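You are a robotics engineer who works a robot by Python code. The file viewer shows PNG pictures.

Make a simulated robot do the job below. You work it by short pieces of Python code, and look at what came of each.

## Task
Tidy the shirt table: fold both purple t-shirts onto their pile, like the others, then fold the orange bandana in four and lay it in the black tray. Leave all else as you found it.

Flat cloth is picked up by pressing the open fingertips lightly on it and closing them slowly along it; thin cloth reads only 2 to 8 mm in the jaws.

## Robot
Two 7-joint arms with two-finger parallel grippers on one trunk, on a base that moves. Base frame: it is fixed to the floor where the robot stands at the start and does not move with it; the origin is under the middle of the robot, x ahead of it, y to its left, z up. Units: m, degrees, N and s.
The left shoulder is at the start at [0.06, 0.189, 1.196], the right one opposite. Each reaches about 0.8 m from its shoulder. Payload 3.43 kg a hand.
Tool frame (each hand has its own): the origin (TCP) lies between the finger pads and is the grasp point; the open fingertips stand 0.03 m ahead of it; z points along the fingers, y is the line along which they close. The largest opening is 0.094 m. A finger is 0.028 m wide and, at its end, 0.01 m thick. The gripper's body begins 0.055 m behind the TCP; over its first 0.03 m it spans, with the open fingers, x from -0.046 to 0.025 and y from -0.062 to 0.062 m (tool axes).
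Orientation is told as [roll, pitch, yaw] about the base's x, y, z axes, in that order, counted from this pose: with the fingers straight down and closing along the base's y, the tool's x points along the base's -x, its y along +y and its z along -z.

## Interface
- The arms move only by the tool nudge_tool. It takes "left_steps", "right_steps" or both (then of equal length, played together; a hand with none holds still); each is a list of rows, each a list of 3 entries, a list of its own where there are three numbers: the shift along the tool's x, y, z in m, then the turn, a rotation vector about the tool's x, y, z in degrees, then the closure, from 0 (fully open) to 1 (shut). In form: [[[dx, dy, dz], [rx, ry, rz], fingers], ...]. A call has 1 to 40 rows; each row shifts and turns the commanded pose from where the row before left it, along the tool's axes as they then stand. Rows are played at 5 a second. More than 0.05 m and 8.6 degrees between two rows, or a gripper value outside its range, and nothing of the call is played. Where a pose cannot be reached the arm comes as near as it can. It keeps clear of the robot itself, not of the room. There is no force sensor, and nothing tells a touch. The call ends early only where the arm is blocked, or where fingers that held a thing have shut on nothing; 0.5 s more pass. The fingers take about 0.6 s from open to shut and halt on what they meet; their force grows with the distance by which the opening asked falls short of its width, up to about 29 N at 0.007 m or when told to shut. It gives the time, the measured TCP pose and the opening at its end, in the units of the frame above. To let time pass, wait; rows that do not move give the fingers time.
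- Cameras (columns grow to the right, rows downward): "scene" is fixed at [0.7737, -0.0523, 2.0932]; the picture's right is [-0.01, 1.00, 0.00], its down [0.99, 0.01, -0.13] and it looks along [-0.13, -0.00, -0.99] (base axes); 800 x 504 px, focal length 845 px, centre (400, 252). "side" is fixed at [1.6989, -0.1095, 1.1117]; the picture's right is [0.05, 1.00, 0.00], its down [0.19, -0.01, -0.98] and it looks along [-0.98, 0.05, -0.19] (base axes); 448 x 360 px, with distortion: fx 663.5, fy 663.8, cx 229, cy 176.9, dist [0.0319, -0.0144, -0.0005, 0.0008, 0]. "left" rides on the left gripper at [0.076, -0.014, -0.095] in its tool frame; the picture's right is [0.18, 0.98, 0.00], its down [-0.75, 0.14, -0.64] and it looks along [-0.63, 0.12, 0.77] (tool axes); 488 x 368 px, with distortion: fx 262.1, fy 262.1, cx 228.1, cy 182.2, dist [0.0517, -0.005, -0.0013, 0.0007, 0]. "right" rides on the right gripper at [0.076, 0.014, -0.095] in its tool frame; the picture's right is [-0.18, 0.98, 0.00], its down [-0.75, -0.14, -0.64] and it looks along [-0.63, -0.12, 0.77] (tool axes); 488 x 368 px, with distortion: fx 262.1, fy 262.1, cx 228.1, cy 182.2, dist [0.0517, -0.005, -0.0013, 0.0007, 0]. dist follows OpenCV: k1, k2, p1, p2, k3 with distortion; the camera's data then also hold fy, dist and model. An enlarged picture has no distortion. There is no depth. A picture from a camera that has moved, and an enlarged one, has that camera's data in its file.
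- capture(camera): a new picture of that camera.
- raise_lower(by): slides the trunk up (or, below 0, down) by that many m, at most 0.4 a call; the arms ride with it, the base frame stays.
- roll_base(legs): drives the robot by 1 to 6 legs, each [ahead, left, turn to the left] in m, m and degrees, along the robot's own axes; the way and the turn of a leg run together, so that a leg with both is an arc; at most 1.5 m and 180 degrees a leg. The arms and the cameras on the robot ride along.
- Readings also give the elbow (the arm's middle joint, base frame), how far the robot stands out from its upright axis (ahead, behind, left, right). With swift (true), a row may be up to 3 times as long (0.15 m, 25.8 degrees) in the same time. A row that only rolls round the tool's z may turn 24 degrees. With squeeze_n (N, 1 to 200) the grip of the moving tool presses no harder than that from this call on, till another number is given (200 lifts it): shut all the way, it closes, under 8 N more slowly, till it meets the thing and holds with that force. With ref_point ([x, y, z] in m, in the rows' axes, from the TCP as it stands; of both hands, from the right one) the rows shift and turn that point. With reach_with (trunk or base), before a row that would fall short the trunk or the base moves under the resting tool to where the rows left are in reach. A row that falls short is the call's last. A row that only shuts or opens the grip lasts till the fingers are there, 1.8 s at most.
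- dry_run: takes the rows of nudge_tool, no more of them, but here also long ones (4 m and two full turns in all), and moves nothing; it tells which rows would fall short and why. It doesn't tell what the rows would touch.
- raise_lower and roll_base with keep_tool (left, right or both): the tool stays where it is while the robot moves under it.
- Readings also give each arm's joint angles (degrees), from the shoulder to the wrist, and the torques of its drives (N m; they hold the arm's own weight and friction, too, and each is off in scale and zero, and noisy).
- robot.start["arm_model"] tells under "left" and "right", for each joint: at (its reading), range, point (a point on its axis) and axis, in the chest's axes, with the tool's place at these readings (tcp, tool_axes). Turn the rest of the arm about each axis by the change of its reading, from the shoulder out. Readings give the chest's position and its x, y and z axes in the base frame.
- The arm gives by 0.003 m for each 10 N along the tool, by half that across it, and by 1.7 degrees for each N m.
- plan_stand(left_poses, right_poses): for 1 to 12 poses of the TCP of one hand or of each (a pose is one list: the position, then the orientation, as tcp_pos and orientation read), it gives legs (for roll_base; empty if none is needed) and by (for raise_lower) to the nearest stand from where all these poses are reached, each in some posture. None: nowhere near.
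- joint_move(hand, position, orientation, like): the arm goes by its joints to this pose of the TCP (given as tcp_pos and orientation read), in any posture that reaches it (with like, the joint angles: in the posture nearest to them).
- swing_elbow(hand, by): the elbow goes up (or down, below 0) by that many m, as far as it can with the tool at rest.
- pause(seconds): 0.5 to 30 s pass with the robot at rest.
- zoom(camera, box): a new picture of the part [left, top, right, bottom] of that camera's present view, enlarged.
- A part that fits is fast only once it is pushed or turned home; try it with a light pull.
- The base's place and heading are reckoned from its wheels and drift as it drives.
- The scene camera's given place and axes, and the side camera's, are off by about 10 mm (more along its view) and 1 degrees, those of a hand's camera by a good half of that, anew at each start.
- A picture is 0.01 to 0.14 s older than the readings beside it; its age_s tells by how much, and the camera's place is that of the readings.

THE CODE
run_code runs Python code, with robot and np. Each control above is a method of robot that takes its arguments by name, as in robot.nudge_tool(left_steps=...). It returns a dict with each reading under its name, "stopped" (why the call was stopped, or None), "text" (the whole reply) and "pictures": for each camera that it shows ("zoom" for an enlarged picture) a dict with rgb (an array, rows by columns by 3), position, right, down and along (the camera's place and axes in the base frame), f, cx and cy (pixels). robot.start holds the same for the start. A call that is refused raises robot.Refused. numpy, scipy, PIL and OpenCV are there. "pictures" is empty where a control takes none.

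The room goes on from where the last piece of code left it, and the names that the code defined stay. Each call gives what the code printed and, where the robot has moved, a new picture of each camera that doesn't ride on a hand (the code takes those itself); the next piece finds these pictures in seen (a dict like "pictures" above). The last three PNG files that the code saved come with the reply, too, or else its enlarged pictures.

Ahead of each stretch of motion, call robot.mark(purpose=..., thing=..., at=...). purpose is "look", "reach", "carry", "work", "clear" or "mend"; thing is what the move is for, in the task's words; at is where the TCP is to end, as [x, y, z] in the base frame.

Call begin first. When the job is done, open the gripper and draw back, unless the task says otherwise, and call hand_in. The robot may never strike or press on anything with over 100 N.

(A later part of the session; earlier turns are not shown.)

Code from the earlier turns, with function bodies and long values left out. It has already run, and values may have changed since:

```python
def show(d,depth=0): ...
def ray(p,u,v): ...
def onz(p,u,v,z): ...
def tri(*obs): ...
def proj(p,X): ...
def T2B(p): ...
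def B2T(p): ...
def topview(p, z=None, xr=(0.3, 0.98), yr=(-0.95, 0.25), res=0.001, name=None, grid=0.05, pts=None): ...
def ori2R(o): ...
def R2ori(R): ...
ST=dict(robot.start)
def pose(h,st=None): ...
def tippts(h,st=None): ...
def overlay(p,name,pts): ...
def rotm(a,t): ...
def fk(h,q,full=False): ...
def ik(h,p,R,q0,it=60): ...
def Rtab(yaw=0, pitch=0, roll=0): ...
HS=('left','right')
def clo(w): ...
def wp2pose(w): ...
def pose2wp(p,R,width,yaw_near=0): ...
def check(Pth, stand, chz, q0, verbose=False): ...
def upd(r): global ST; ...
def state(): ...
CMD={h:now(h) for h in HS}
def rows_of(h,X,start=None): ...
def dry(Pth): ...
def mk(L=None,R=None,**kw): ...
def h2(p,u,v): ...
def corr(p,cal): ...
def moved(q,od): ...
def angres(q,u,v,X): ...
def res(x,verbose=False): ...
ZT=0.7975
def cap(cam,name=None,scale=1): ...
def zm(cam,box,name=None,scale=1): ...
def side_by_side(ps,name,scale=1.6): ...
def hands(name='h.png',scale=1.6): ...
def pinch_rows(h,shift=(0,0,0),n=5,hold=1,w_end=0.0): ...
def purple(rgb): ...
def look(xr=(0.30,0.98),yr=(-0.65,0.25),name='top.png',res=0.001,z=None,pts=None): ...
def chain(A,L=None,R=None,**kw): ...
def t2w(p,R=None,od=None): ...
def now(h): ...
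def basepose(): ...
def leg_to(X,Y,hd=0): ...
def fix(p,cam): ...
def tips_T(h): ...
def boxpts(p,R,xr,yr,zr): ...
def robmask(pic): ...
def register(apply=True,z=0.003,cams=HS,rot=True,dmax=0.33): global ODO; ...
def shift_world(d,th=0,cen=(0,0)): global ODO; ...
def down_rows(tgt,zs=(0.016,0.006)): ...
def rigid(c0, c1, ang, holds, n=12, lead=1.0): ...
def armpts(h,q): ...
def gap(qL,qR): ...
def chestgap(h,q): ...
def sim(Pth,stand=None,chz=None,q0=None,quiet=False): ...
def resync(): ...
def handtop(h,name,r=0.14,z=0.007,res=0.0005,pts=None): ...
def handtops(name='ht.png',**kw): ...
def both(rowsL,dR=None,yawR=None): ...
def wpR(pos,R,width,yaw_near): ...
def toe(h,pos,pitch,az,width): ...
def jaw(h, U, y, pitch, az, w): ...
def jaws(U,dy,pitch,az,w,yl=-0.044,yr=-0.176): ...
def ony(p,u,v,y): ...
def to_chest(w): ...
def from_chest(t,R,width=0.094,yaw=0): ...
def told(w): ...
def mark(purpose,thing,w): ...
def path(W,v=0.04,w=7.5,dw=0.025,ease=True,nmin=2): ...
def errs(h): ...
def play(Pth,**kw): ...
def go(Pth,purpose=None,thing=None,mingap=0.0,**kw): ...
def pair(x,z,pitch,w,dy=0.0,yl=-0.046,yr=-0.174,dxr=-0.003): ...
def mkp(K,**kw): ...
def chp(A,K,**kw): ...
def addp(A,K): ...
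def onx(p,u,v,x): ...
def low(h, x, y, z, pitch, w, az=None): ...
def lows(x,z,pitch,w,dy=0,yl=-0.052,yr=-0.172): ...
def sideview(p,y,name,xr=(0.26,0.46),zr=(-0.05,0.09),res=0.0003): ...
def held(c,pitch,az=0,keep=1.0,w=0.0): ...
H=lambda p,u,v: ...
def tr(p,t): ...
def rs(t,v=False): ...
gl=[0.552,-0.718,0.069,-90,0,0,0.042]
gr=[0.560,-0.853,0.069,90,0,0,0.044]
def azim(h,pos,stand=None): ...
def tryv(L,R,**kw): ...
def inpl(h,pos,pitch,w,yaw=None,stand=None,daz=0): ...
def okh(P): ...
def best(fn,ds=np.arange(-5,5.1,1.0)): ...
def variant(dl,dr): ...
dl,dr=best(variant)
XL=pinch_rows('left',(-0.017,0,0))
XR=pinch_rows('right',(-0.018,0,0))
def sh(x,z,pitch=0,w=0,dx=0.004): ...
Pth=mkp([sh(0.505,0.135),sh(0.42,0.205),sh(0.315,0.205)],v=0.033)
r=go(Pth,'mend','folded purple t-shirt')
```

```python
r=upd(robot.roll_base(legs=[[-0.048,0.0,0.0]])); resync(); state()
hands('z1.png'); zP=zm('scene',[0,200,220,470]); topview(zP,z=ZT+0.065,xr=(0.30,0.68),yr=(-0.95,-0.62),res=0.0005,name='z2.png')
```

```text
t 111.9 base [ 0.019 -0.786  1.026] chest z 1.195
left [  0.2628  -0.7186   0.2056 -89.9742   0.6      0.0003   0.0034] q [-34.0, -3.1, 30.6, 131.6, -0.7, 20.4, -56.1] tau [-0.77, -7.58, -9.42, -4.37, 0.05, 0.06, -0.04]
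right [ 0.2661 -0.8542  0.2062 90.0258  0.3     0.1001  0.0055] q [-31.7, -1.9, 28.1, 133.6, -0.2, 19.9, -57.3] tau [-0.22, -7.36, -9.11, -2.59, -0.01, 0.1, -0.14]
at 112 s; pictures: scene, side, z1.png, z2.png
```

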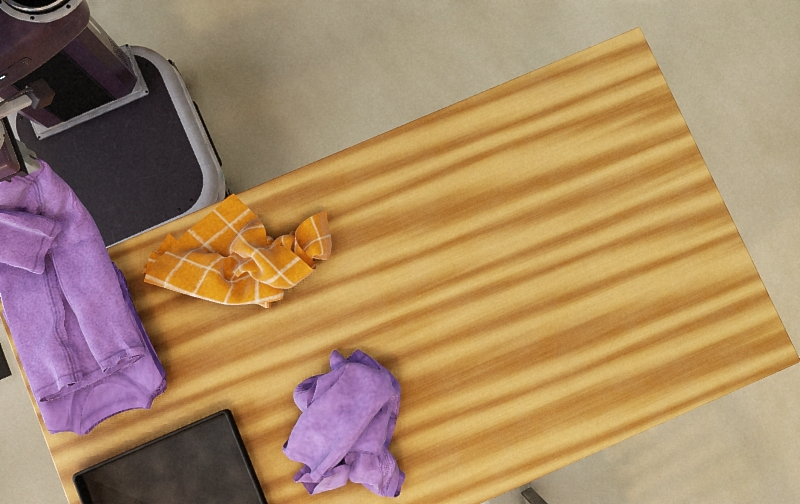

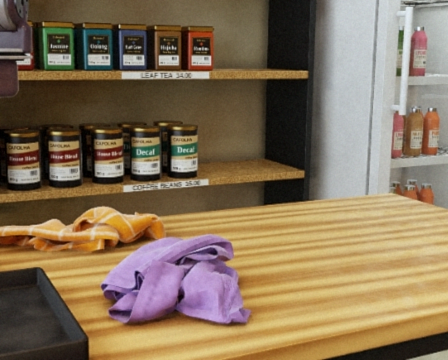

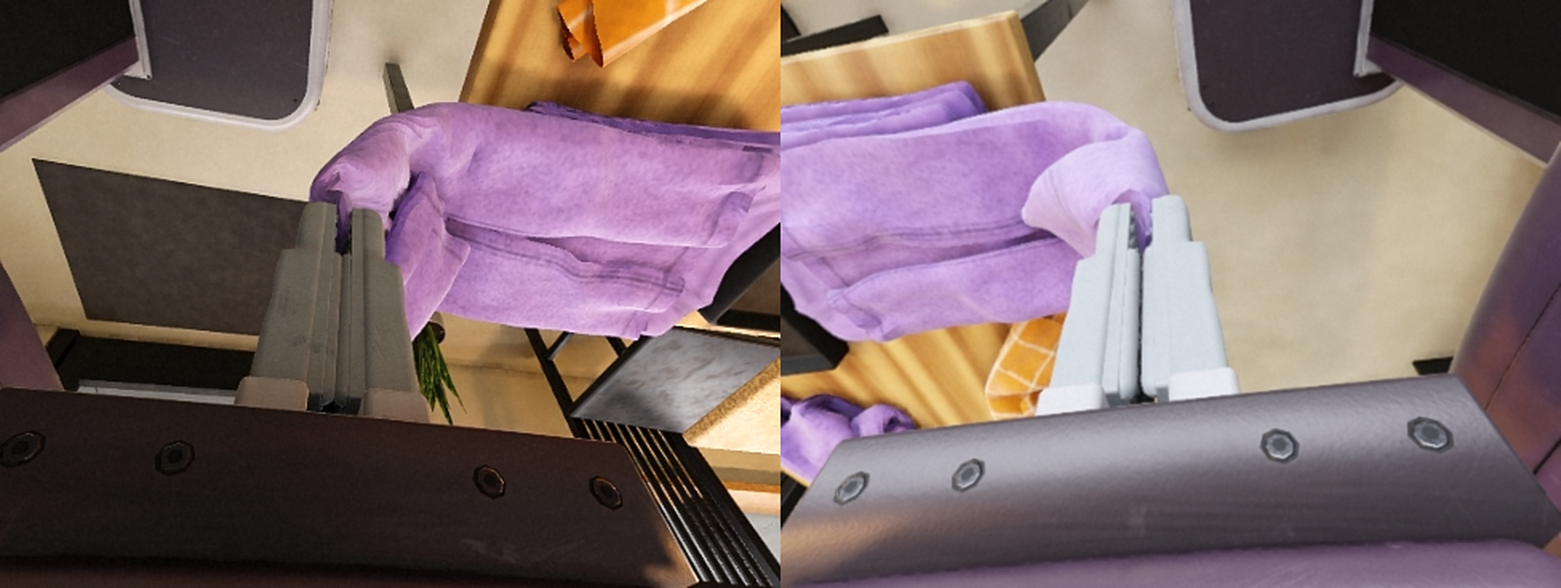

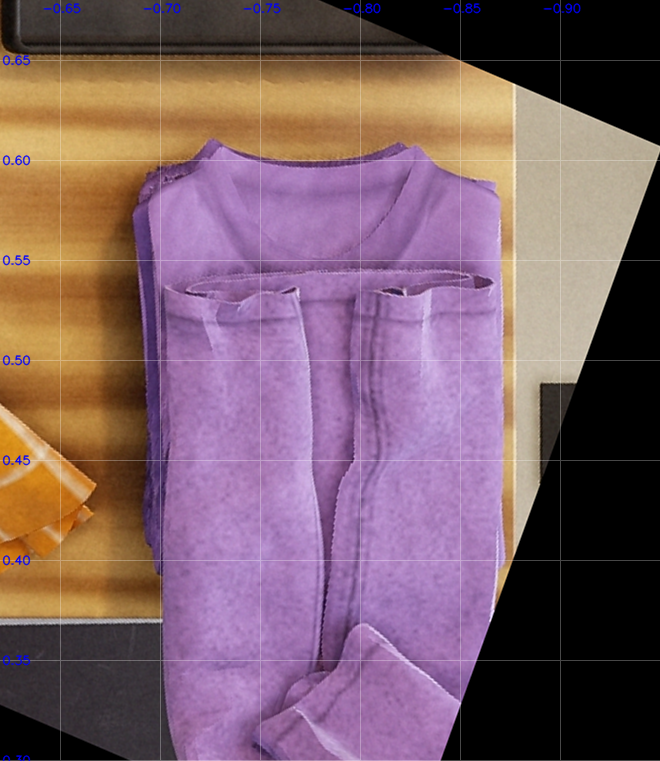

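```python
Pth=mkp([sh(0.33,0.265),sh(0.41,0.292),sh(0.46,0.288)],v=0.04)
r=go(Pth,'mend','folded purple t-shirt')
if r: hands('z1.png'); zP=zm('scene',[0,200,220,470]); topview(zP,z=ZT+0.065,xr=(0.30,0.68),yr=(-0.95,-0.62),res=0.0005,name='z2.png')
```

```text
SIM n 7 ik {'left': 0.0, 'right': 0.0} arm gap [0.022 0.021 0.021 0.021 0.021 0.021 0.021] chest gap {'left': 0.064, 'right': 0.066}
DRY: every row is in reach
left cmd [  0.46   -0.718   0.288 -90.     -0.     -0.      0.   ] err mm [ 1.4  0.1 -0.2] deg 0.3 w 0.0034 q [-18  19  14  94   0  52 -73] tau [-1.07, -16.03, -12.83, -6.52]
right cmd [ 0.464 -0.853  0.288 90.    -0.    -0.     0.   ] err mm [ 1.6  0.1 -0.7] deg 0.3 w 0.0055 q [-16  20  12  96   0  52 -73] tau [-0.5, -15.09, -12.83, -4.1]
at 115 s; pictures: scene, side, z1.png, z2.png
```

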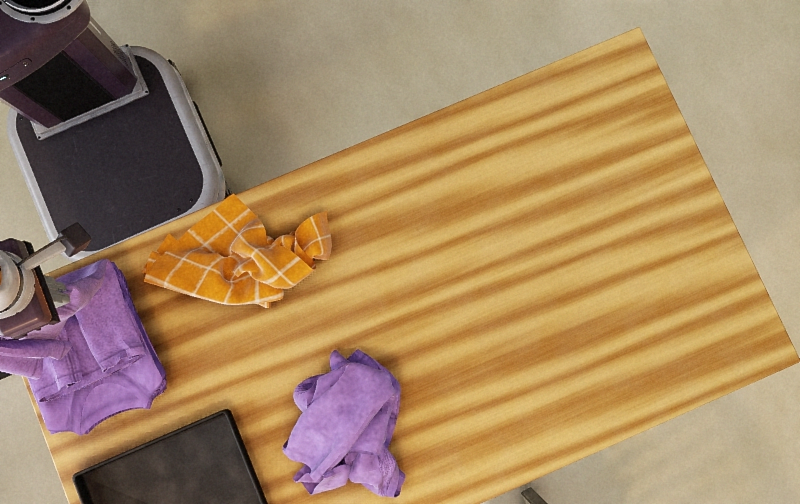

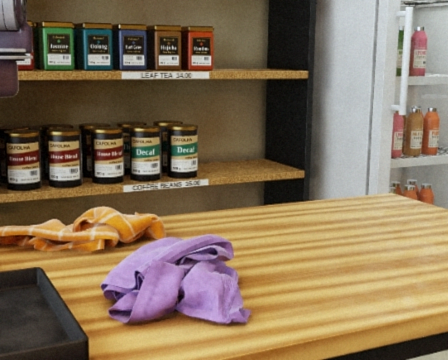

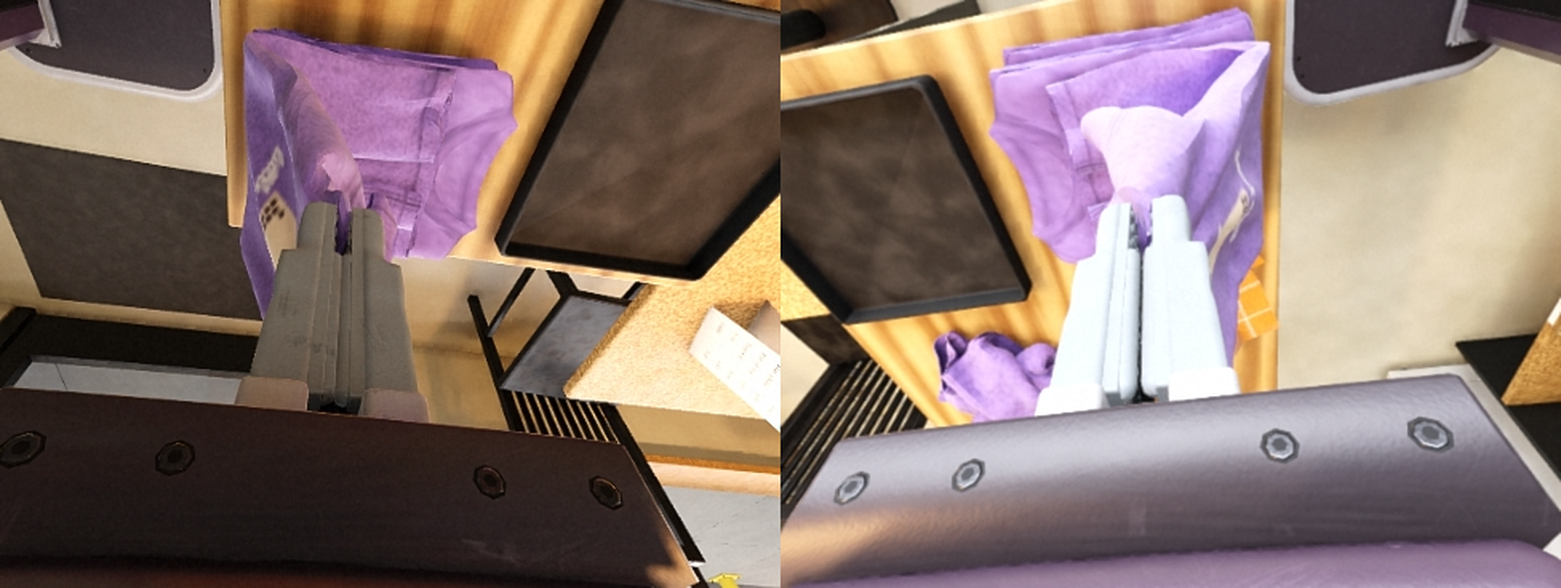

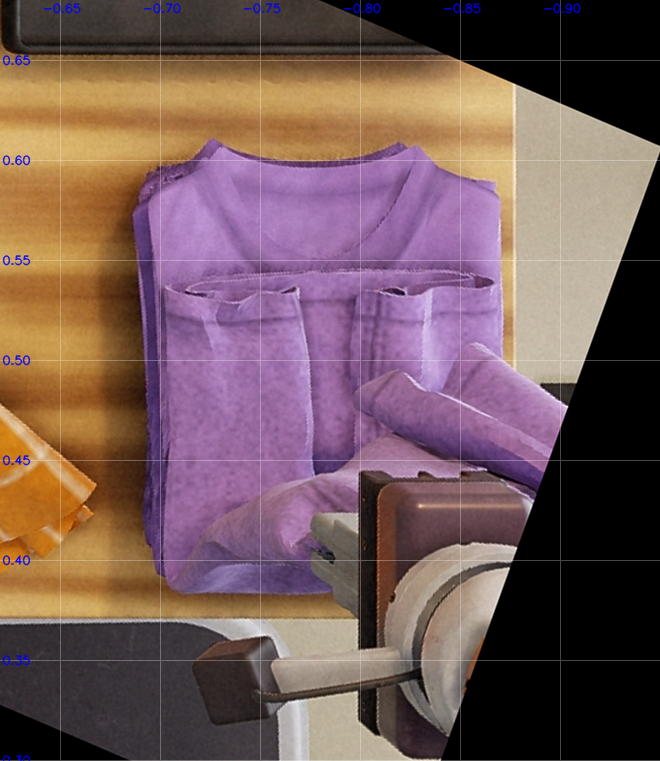

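```python
Pth=mkp([sh(0.39,0.272),sh(0.35,0.245),sh(0.415,0.215),sh(0.48,0.16),sh(0.518,0.098)],v=0.035)
r=go(Pth,'mend','folded purple t-shirt')
if r: hands('z1.png'); zP=zm('scene',[0,200,220,470]); topview(zP,z=ZT+0.075,xr=(0.30,0.68),yr=(-0.95,-0.62),res=0.0005,name='z2.png')
```

```text
SIM n 12 ik {'left': 0.0, 'right': 0.0} arm gap [0.021 0.021 0.021 0.021 0.021 0.021 0.021 0.021 0.021 0.021 0.021 0.021] chest gap {'left': 0.104, 'right': 0.106}
DRY: every row is in reach
left cmd [  0.518  -0.718   0.098 -90.     -0.     -0.      0.   ] err mm [ 1.1  0.1 -0.7] deg 0.2 w 0.0034 q [-16  47  21  78   0  35 -75] tau [-1.1, -22.74, -13.14, -4.77]
right cmd [ 0.522 -0.853  0.098 90.    -0.    -0.     0.   ] err mm [ 1.3 -0.3 -1.3] deg 0.2 w 0.0055 q [-14  48  19  79   0  34 -75] tau [-0.96, -20.34, -13.45, -3.37]
at 118 s; pictures: scene, side, z1.png, z2.png
```

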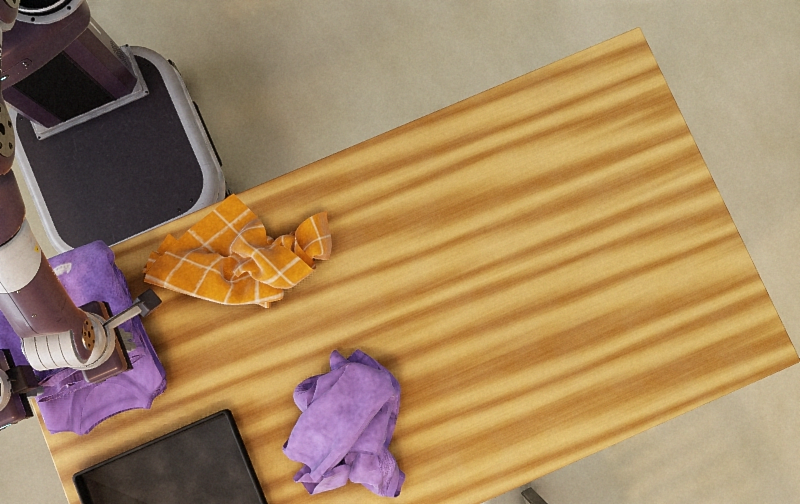

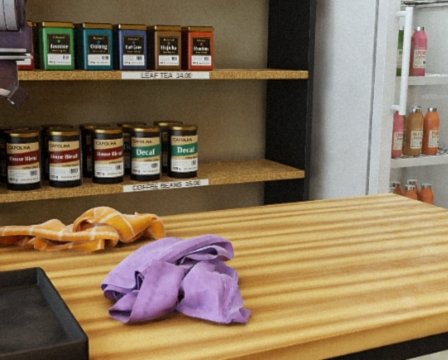

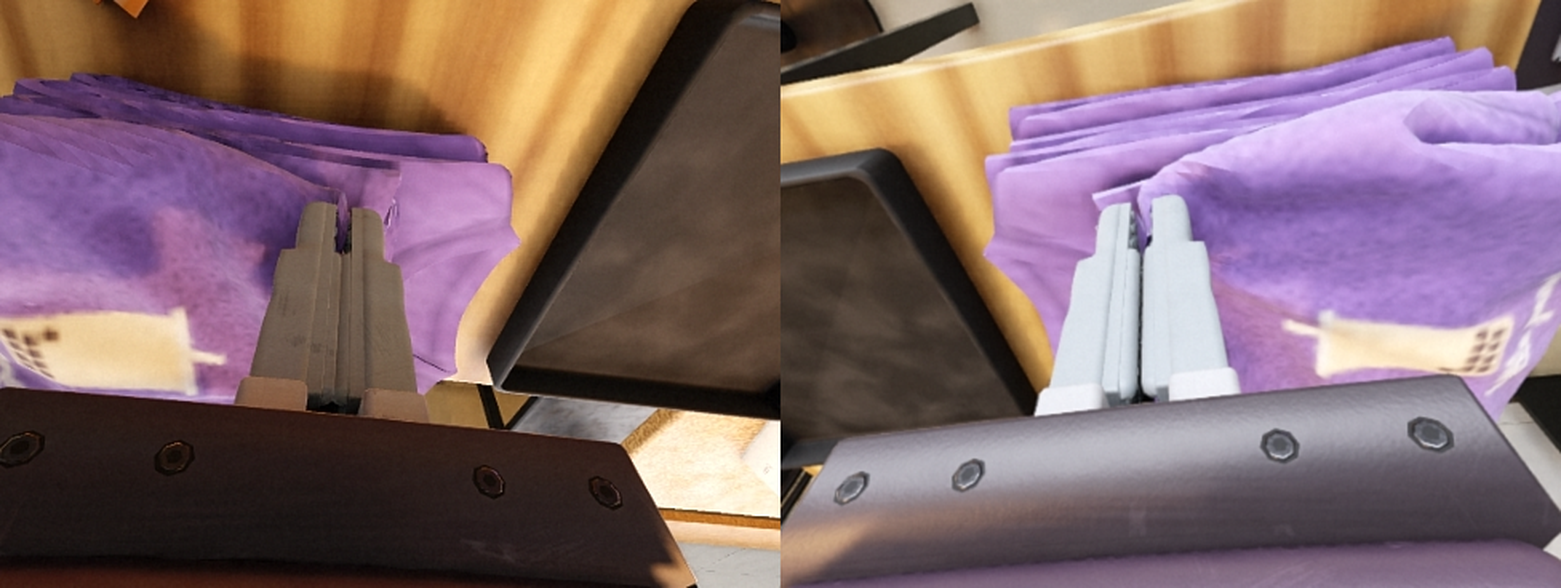

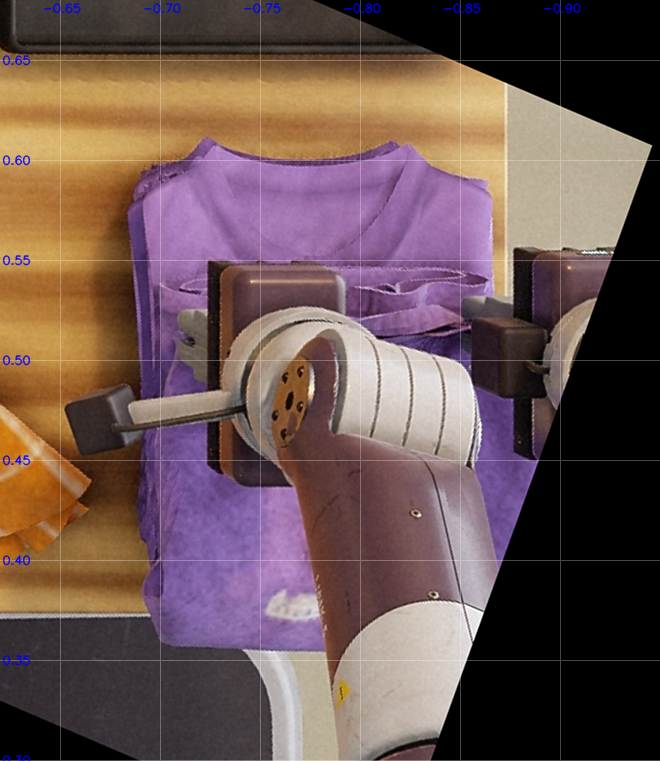

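```python
K=[sh(0.519,0.084),sh(0.519,0.075),sh(0.519,0.0705),sh(0.527,0.0705),sh(0.540,0.0705),sh(0.551,0.0705),sh(0.555,0.0705)]
Pth={'left':np.array([k[0] for k in K]),'right':np.array([k[1] for k in K])}; Pth['right'][:,2]+=0.001
r=go(Pth,'mend','folded purple t-shirt')
if r: hands('z1.png'); zP=zm('scene',[0,200,220,470]); topview(zP,z=ZT+0.075,xr=(0.30,0.68),yr=(-0.95,-0.62),res=0.0005,name='z2.png')
```

```text
SIM n 7 ik {'left': 0.0002, 'right': 0.0003} arm gap [0.021 0.021 0.021 0.021 0.021 0.021 0.021] chest gap {'left': 0.233, 'right': 0.237}
DRY: every row is in reach
left cmd [  0.555  -0.718   0.07  -90.      0.      0.      0.   ] err mm [-0.8 -0.2  1. ] deg 0.4 w 0.0035 q [-15  58  16  66   0  40 -76] tau [-1.27, -20.62, -12.8, -5.67]
right cmd [ 0.559 -0.853  0.072 90.     0.     0.     0.   ] err mm [-0.4 -0.1  1.8] deg 0.6 w 0.0057 q [-13  58  15  68   1  40 -77] tau [0.65, -18.48, -12.76, -3.52]
at 120 s; pictures: scene, side, z1.png, z2.png
```

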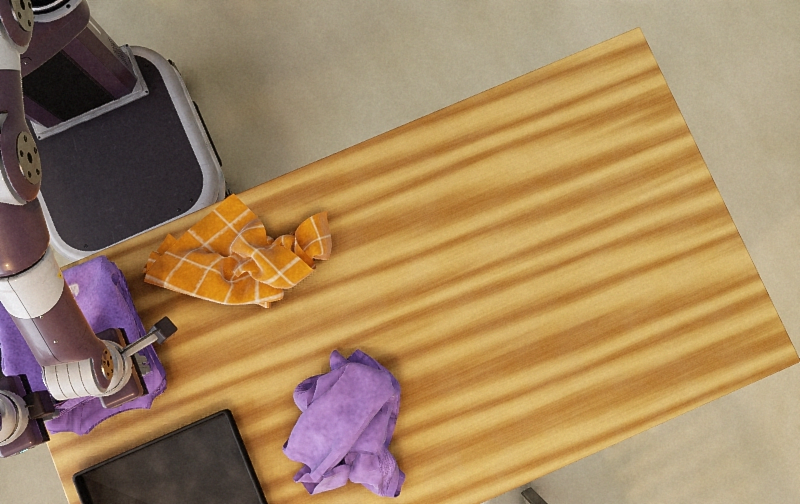

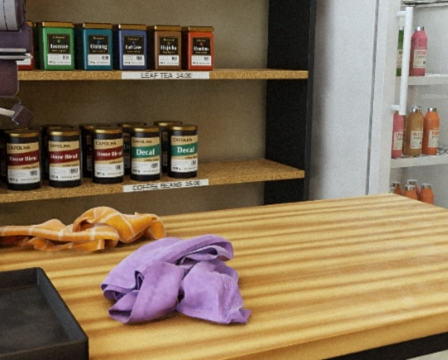

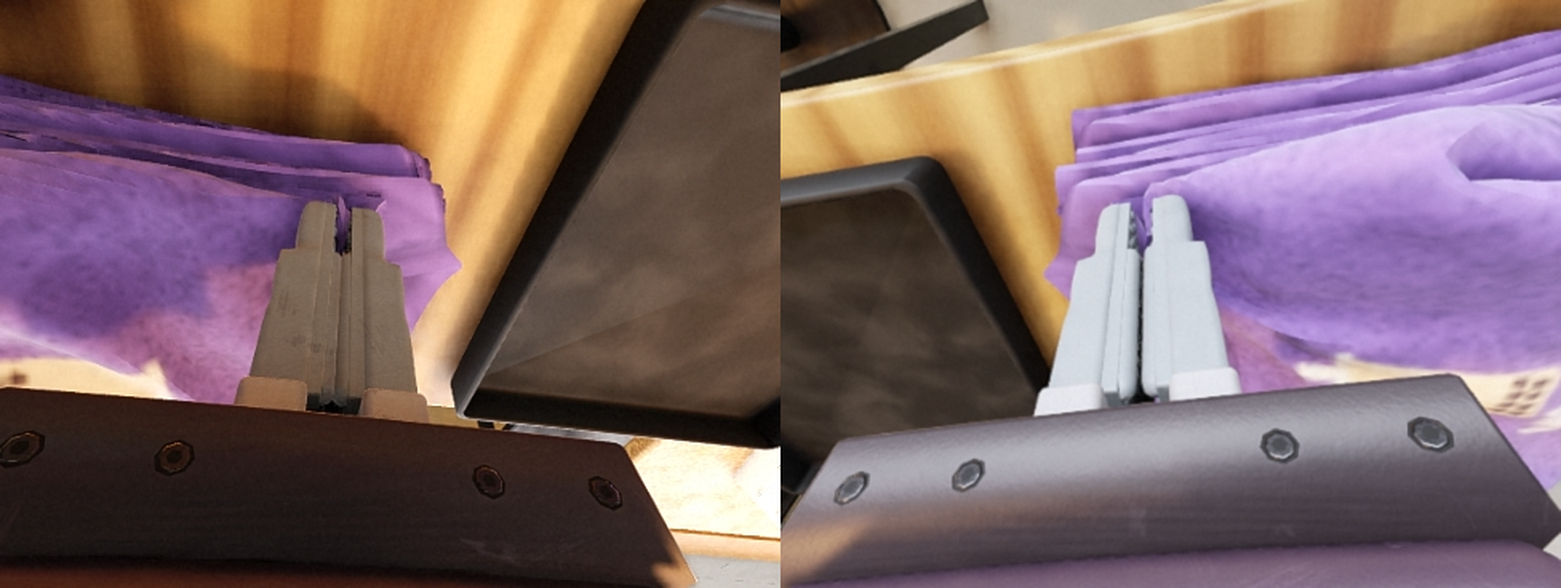

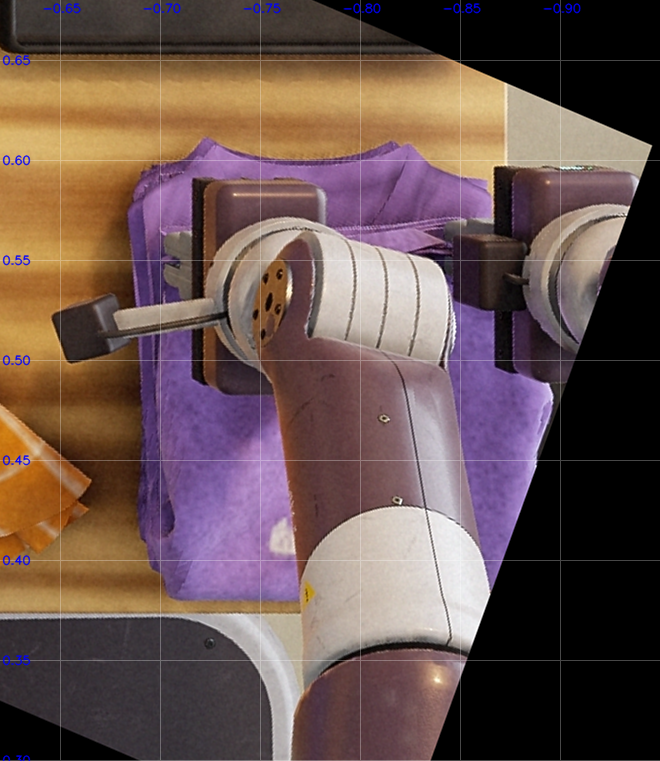

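```python
b=zm('right',[200,20,488,240],'z1.png',2); a=zm('left',[0,30,288,250],'z2.png',2); c=zm('scene',[0,240,160,440],'z3.png')
```

```text
at 120 s; pictures: z1.png, z2.png, z3.png
```

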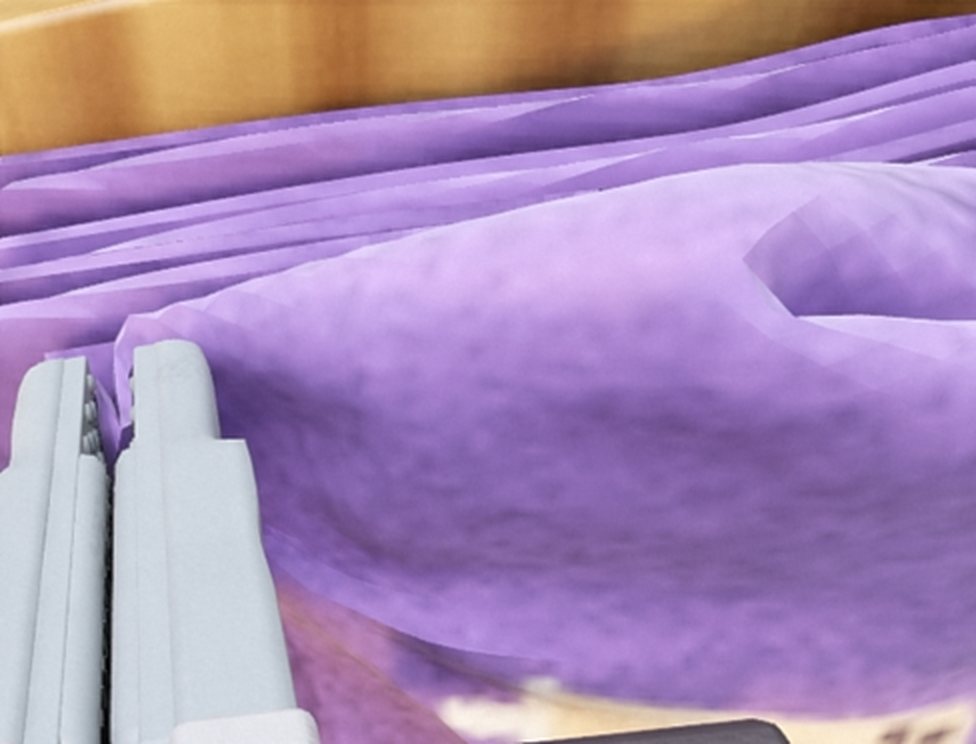

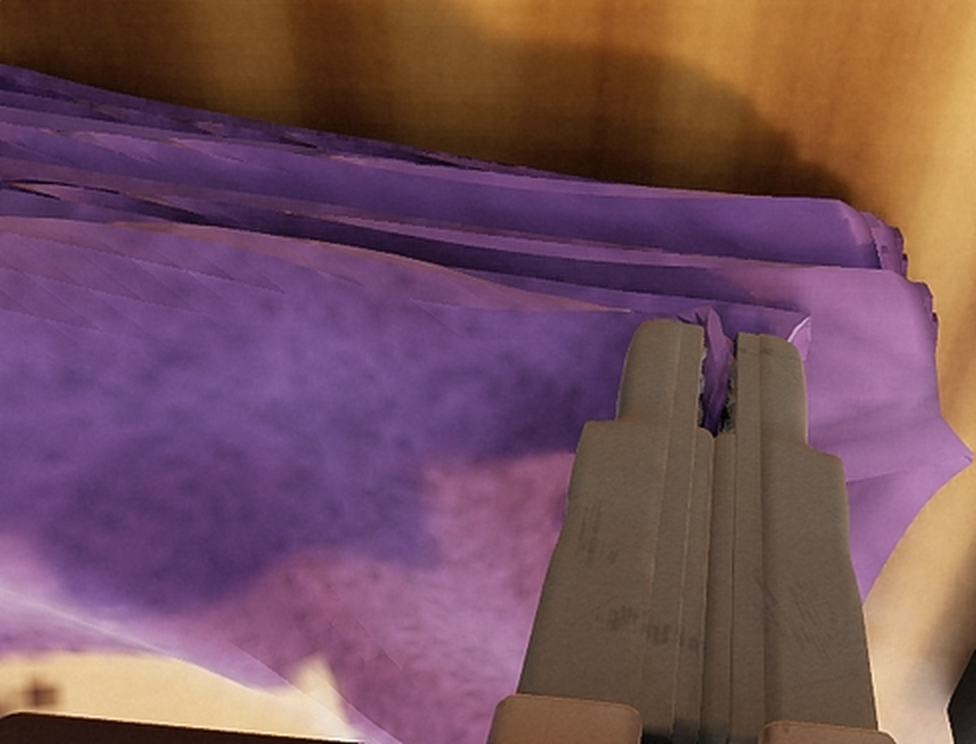

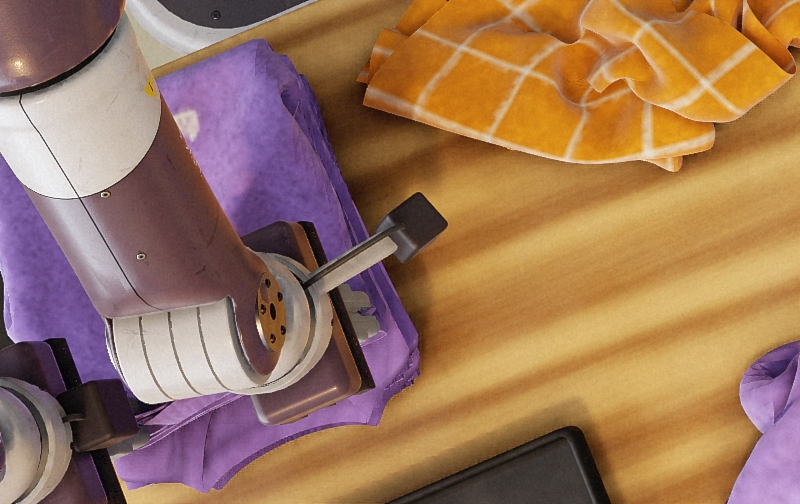

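```python
K=[sh(0.561,0.0735,0,0.015),sh(0.569,0.075,0,0.03),sh(0.577,0.076,0,0.045),sh(0.58,0.085,0,0.05)]
A={'left':np.array([k[0] for k in K]),'right':np.array([k[1] for k in K])}
Pth=chain(A,L=[[0.57,-0.705,0.14,-90,0,0,0.05],[0.50,-0.665,0.165,-90,0,0,0.05]],R=[[0.574,-0.866,0.14,90,0,0,0.05],[0.50,-0.91,0.165,90,0,0,0.05]],v=0.04)
r=go(Pth,'clear','folded purple t-shirt')
if r:
    hands('z1.png'); zP=zm('scene',[0,200,220,470]); topview(zP,z=ZT+0.085,xr=(0.30,0.68),yr=(-0.95,-0.62),res=0.0005,name='z2.png')
```

```text
SIM n 9 ik {'left': 0.0003, 'right': 0.0003} arm gap [0.021 0.021 0.021 0.021 0.027 0.047 0.082 0.116 0.131] chest gap {'left': 0.23, 'right': 0.234}
DRY: every row is in reach
left cmd [  0.5    -0.665   0.165 -90.     -0.     -0.      0.05 ] err mm [ 2.7  0.1 -1.7] deg 0.3 w 0.0504 q [-10  34  21  87   0  38 -81] tau [-1.5, -19.62, -13.6, -5.67]
right cmd [ 0.5   -0.91   0.165 90.    -0.    -0.     0.05 ] err mm [ 1.9  0.  -1. ] deg 0.2 w 0.0497 q [ -8  33  20  90   0  36 -81] tau [-1.45, -18.0, -13.64, -3.4]
at 122 s; pictures: scene, side, z1.png, z2.png
```

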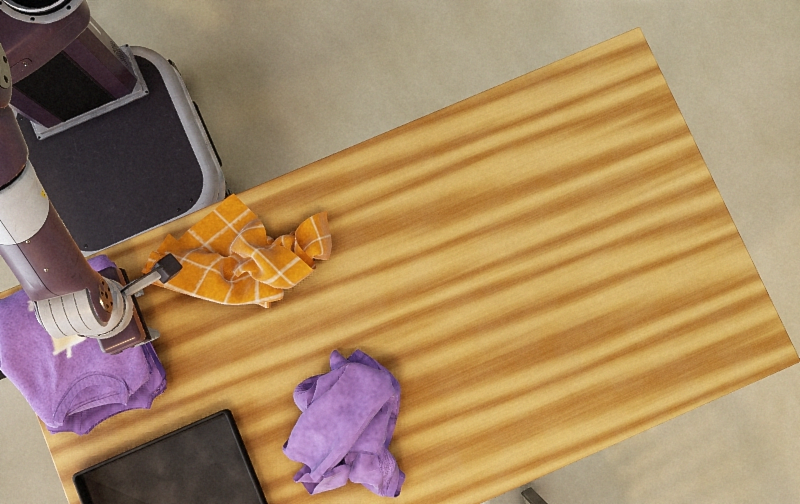

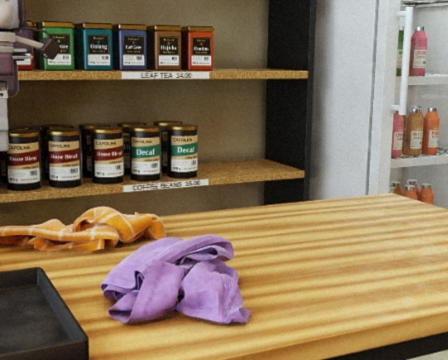

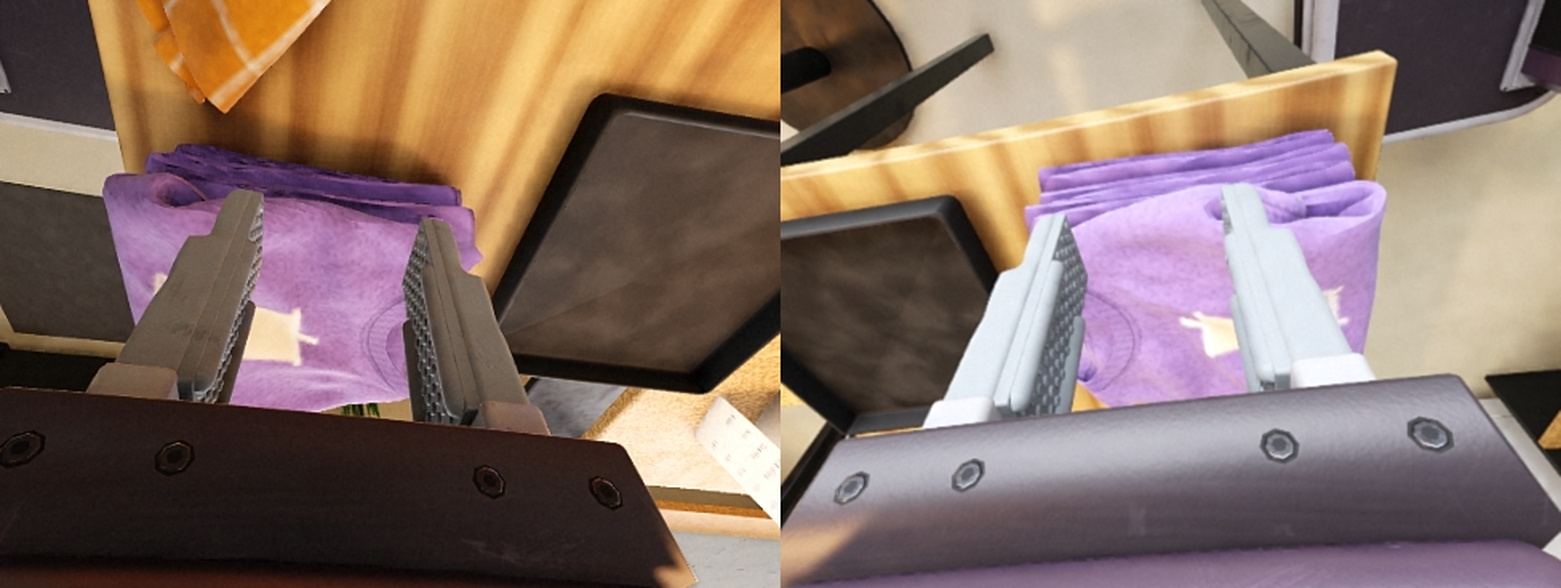

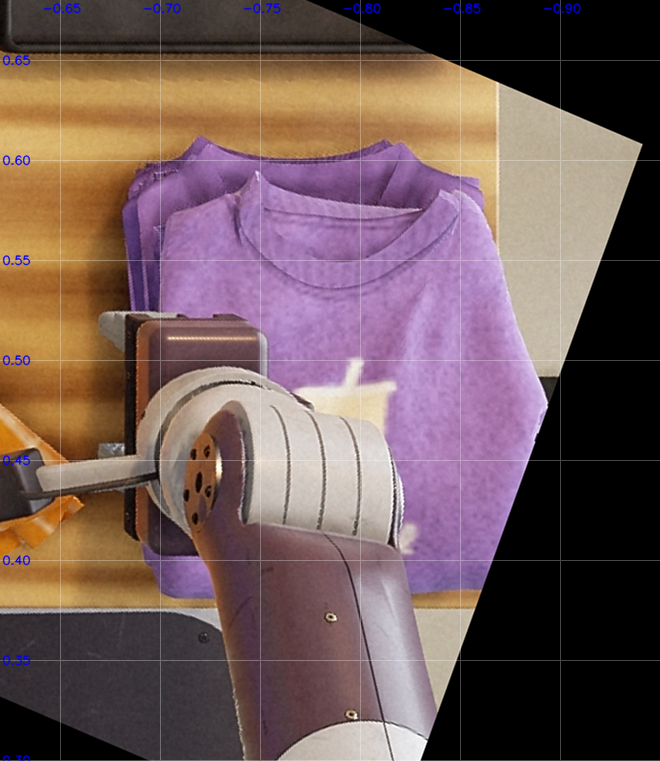

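```python
b=zm('right',[150,70,400,260],'z1.png',2); a=zm('left',[50,70,310,270],'z2.png',2); c=zm('scene',[0,240,170,440],'z3.png')
```

```text
at 122 s; pictures: z1.png, z2.png, z3.png
```

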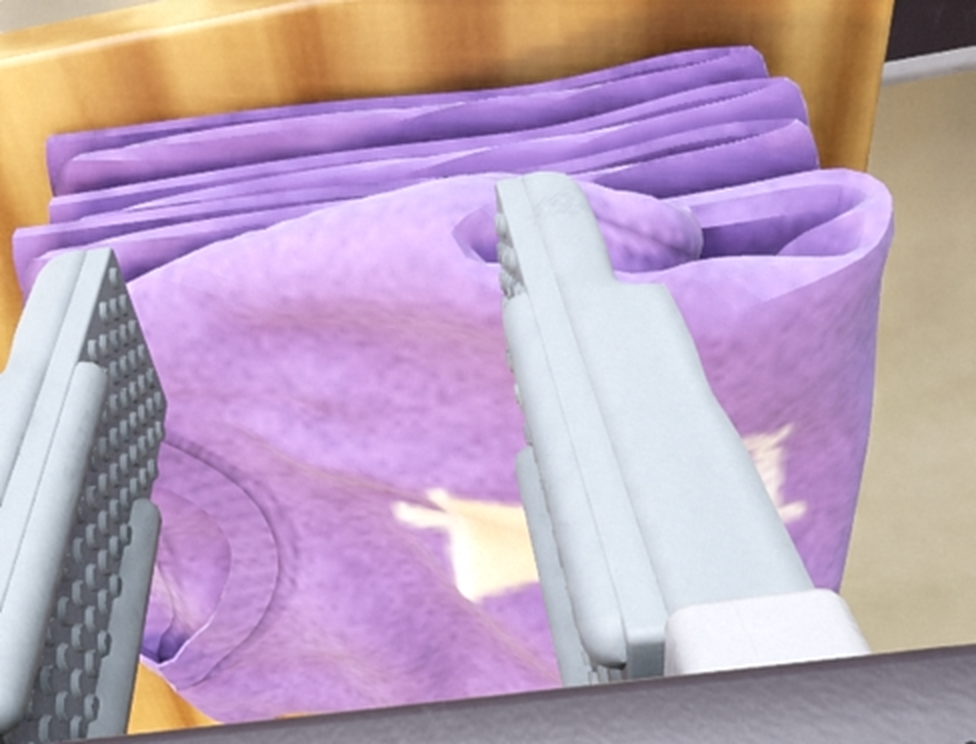

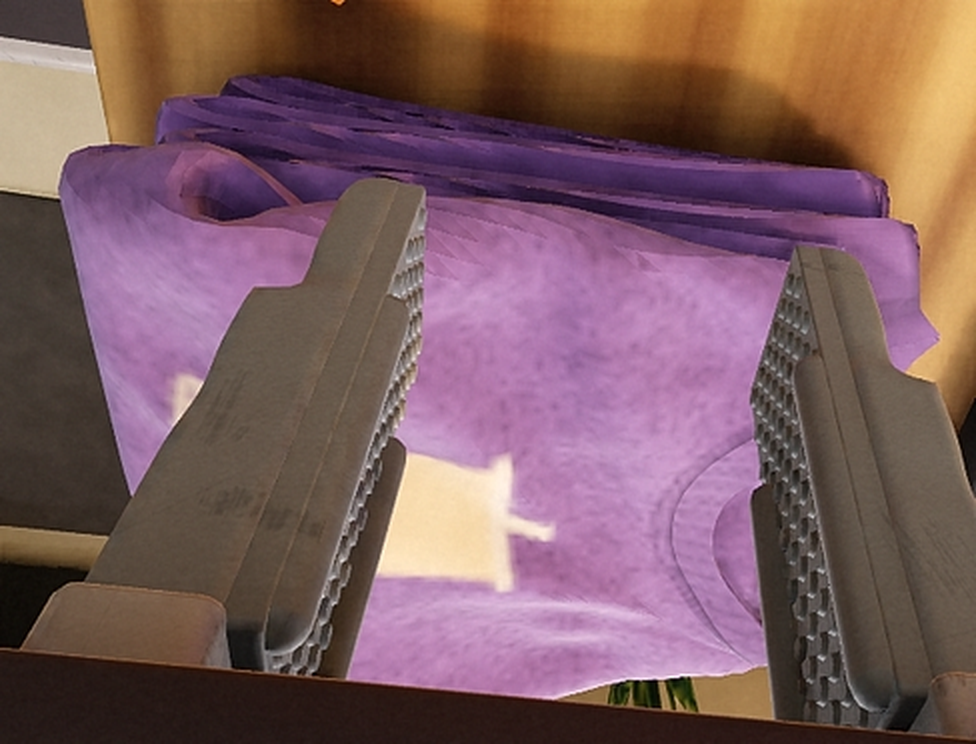

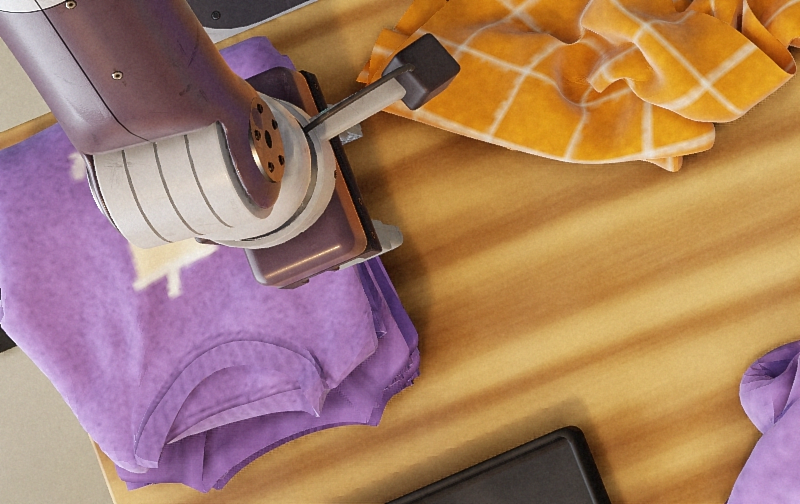

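```python
import inspect
print(state())
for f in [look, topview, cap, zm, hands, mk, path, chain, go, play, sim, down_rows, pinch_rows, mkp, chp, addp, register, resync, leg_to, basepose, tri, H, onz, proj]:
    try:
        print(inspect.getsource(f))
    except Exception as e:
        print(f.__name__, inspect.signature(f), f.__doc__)
look((0.3,0.98),(-0.98,0.25),0.0,0.001)
```

```text
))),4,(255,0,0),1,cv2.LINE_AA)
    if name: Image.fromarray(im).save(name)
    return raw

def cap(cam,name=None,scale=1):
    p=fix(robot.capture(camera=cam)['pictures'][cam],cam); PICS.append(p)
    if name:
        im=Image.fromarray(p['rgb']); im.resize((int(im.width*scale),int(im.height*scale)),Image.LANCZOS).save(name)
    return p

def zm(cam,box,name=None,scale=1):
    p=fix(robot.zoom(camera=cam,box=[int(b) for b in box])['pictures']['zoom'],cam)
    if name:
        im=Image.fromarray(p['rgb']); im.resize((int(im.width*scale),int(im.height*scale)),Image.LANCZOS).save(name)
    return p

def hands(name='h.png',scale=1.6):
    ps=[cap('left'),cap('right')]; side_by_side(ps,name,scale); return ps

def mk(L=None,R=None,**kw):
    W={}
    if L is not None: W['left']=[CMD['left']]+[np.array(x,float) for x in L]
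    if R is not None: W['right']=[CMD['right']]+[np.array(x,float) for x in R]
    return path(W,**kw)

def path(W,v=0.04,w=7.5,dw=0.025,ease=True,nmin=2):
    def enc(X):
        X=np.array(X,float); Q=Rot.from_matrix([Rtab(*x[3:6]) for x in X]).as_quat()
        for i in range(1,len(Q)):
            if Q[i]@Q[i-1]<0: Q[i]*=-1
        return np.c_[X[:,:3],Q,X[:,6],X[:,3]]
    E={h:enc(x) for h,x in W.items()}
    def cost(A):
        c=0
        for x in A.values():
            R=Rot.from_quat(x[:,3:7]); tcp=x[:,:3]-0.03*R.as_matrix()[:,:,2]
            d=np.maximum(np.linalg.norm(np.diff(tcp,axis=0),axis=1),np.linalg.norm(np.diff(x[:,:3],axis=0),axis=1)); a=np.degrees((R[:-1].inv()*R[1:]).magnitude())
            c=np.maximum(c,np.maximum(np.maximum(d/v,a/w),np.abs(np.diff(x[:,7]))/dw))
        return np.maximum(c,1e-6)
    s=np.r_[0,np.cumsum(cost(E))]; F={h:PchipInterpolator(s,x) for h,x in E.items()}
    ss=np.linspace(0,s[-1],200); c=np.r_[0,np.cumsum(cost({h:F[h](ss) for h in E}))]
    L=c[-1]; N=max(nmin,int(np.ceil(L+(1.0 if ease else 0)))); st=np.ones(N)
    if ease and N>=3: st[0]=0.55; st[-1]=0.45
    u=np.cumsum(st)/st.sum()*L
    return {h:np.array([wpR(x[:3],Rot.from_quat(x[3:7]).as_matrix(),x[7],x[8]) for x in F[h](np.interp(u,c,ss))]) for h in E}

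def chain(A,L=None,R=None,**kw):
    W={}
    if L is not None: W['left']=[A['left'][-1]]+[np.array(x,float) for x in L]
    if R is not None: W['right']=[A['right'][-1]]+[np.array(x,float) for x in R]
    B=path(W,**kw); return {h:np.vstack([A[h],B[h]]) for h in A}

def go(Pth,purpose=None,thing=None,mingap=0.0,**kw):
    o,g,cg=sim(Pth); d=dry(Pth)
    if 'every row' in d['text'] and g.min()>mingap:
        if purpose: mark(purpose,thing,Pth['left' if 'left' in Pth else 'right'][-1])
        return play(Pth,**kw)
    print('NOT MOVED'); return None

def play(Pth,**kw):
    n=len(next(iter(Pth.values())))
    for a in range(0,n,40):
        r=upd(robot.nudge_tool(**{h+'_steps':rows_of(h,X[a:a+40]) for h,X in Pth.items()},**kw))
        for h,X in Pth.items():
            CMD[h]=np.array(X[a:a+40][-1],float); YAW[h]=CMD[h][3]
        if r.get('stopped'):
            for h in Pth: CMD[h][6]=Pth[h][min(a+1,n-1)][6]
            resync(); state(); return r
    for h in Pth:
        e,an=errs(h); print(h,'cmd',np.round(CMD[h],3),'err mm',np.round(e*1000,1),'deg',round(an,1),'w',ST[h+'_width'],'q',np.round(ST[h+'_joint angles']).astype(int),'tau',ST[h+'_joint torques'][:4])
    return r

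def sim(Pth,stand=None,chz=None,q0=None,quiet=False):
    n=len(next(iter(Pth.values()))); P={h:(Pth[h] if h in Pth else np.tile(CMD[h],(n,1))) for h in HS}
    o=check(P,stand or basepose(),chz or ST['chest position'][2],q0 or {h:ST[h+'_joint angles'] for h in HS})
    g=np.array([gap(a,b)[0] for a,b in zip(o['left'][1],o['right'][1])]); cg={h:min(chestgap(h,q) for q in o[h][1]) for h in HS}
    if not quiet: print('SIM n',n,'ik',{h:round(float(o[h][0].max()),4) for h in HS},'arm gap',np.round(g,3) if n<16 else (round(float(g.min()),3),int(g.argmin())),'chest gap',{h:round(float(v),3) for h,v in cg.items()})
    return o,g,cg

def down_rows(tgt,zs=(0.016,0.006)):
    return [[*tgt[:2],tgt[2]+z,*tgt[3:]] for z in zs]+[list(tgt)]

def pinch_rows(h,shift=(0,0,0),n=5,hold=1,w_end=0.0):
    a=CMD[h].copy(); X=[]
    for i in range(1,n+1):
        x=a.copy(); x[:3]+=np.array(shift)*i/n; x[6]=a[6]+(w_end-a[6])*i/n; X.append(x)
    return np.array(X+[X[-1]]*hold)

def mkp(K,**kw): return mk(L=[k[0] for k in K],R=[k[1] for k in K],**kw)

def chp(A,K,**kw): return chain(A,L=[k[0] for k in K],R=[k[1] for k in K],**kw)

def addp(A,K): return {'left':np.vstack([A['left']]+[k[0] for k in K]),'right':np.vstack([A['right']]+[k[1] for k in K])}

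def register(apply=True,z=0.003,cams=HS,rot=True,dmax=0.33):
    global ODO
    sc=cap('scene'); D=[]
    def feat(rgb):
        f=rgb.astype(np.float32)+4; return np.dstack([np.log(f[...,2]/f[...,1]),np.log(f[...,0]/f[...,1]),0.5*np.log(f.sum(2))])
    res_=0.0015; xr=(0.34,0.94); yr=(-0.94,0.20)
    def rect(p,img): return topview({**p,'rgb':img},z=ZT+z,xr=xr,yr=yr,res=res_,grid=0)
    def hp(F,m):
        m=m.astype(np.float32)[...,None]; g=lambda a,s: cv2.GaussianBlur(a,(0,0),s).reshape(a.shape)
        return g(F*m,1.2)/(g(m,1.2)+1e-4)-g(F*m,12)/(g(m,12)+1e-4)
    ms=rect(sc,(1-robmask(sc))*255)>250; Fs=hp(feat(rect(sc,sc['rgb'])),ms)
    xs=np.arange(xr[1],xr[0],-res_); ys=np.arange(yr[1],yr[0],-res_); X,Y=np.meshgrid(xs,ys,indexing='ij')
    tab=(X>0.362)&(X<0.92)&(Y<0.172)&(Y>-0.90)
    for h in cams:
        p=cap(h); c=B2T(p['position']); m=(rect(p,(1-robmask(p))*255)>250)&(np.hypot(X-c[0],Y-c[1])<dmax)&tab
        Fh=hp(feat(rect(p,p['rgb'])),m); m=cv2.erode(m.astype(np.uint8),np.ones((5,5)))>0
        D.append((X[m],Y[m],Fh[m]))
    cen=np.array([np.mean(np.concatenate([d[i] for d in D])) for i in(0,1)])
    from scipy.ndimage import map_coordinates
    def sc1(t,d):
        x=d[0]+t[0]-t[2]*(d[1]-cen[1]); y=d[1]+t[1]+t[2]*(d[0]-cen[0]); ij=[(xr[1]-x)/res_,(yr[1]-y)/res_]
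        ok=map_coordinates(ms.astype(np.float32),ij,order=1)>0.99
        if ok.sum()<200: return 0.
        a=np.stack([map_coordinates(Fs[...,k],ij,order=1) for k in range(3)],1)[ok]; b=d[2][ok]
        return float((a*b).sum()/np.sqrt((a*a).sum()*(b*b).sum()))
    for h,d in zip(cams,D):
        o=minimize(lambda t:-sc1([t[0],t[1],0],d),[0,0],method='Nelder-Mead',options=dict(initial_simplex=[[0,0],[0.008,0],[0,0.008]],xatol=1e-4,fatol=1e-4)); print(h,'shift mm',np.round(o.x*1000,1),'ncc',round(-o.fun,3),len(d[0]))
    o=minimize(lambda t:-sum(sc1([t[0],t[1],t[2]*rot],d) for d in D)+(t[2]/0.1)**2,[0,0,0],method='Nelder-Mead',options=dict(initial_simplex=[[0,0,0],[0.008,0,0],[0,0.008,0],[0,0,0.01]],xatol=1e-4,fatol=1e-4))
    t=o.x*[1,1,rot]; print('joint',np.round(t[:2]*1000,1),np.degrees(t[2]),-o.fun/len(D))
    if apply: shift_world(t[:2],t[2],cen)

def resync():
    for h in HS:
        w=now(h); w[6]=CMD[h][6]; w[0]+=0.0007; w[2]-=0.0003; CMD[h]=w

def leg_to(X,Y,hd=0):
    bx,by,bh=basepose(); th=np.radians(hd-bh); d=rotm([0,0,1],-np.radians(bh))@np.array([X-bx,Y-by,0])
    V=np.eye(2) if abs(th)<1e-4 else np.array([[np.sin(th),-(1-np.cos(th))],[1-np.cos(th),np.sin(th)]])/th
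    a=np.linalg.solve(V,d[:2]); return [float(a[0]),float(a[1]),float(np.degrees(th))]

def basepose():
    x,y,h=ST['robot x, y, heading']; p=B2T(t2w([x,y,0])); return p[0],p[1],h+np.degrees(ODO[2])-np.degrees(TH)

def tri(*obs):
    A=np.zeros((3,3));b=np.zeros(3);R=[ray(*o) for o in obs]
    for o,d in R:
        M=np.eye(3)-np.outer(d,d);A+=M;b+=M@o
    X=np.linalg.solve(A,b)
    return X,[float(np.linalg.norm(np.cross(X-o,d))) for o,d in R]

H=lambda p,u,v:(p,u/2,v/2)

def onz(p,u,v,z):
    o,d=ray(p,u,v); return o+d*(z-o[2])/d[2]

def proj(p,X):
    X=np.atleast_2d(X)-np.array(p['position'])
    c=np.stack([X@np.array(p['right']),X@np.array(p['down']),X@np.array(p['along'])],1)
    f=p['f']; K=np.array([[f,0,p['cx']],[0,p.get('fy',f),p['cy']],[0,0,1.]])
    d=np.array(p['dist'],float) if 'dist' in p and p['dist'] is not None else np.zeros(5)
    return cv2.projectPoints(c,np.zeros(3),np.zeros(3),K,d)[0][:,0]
at 122 s; pictures: none, as the robot has not moved
```

```python
state()
p=cap('scene','scene.png',1.5)
```

```text
t 122.1 base [ 0.019 -0.786  1.026] chest z 1.1949
left [  0.5027  -0.6649   0.1633 -90.1742  -0.2      0.0006   0.0504] q [-10.0, 33.8, 21.2, 87.0, 0.1, 38.0, -81.1] tau [-1.5, -19.62, -13.6, -5.67, -0.13, 0.14, 0.04]
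right [ 0.5019 -0.91    0.164  89.9258  0.2    -0.0003  0.0497] q [-7.7, 33.2, 20.1, 90.2, 0.0, 36.1, -81.3] tau [-1.45, -18.0, -13.64, -3.4, -0.11, 0.09, -0.05]
at 122 s; pictures: scene.png
```

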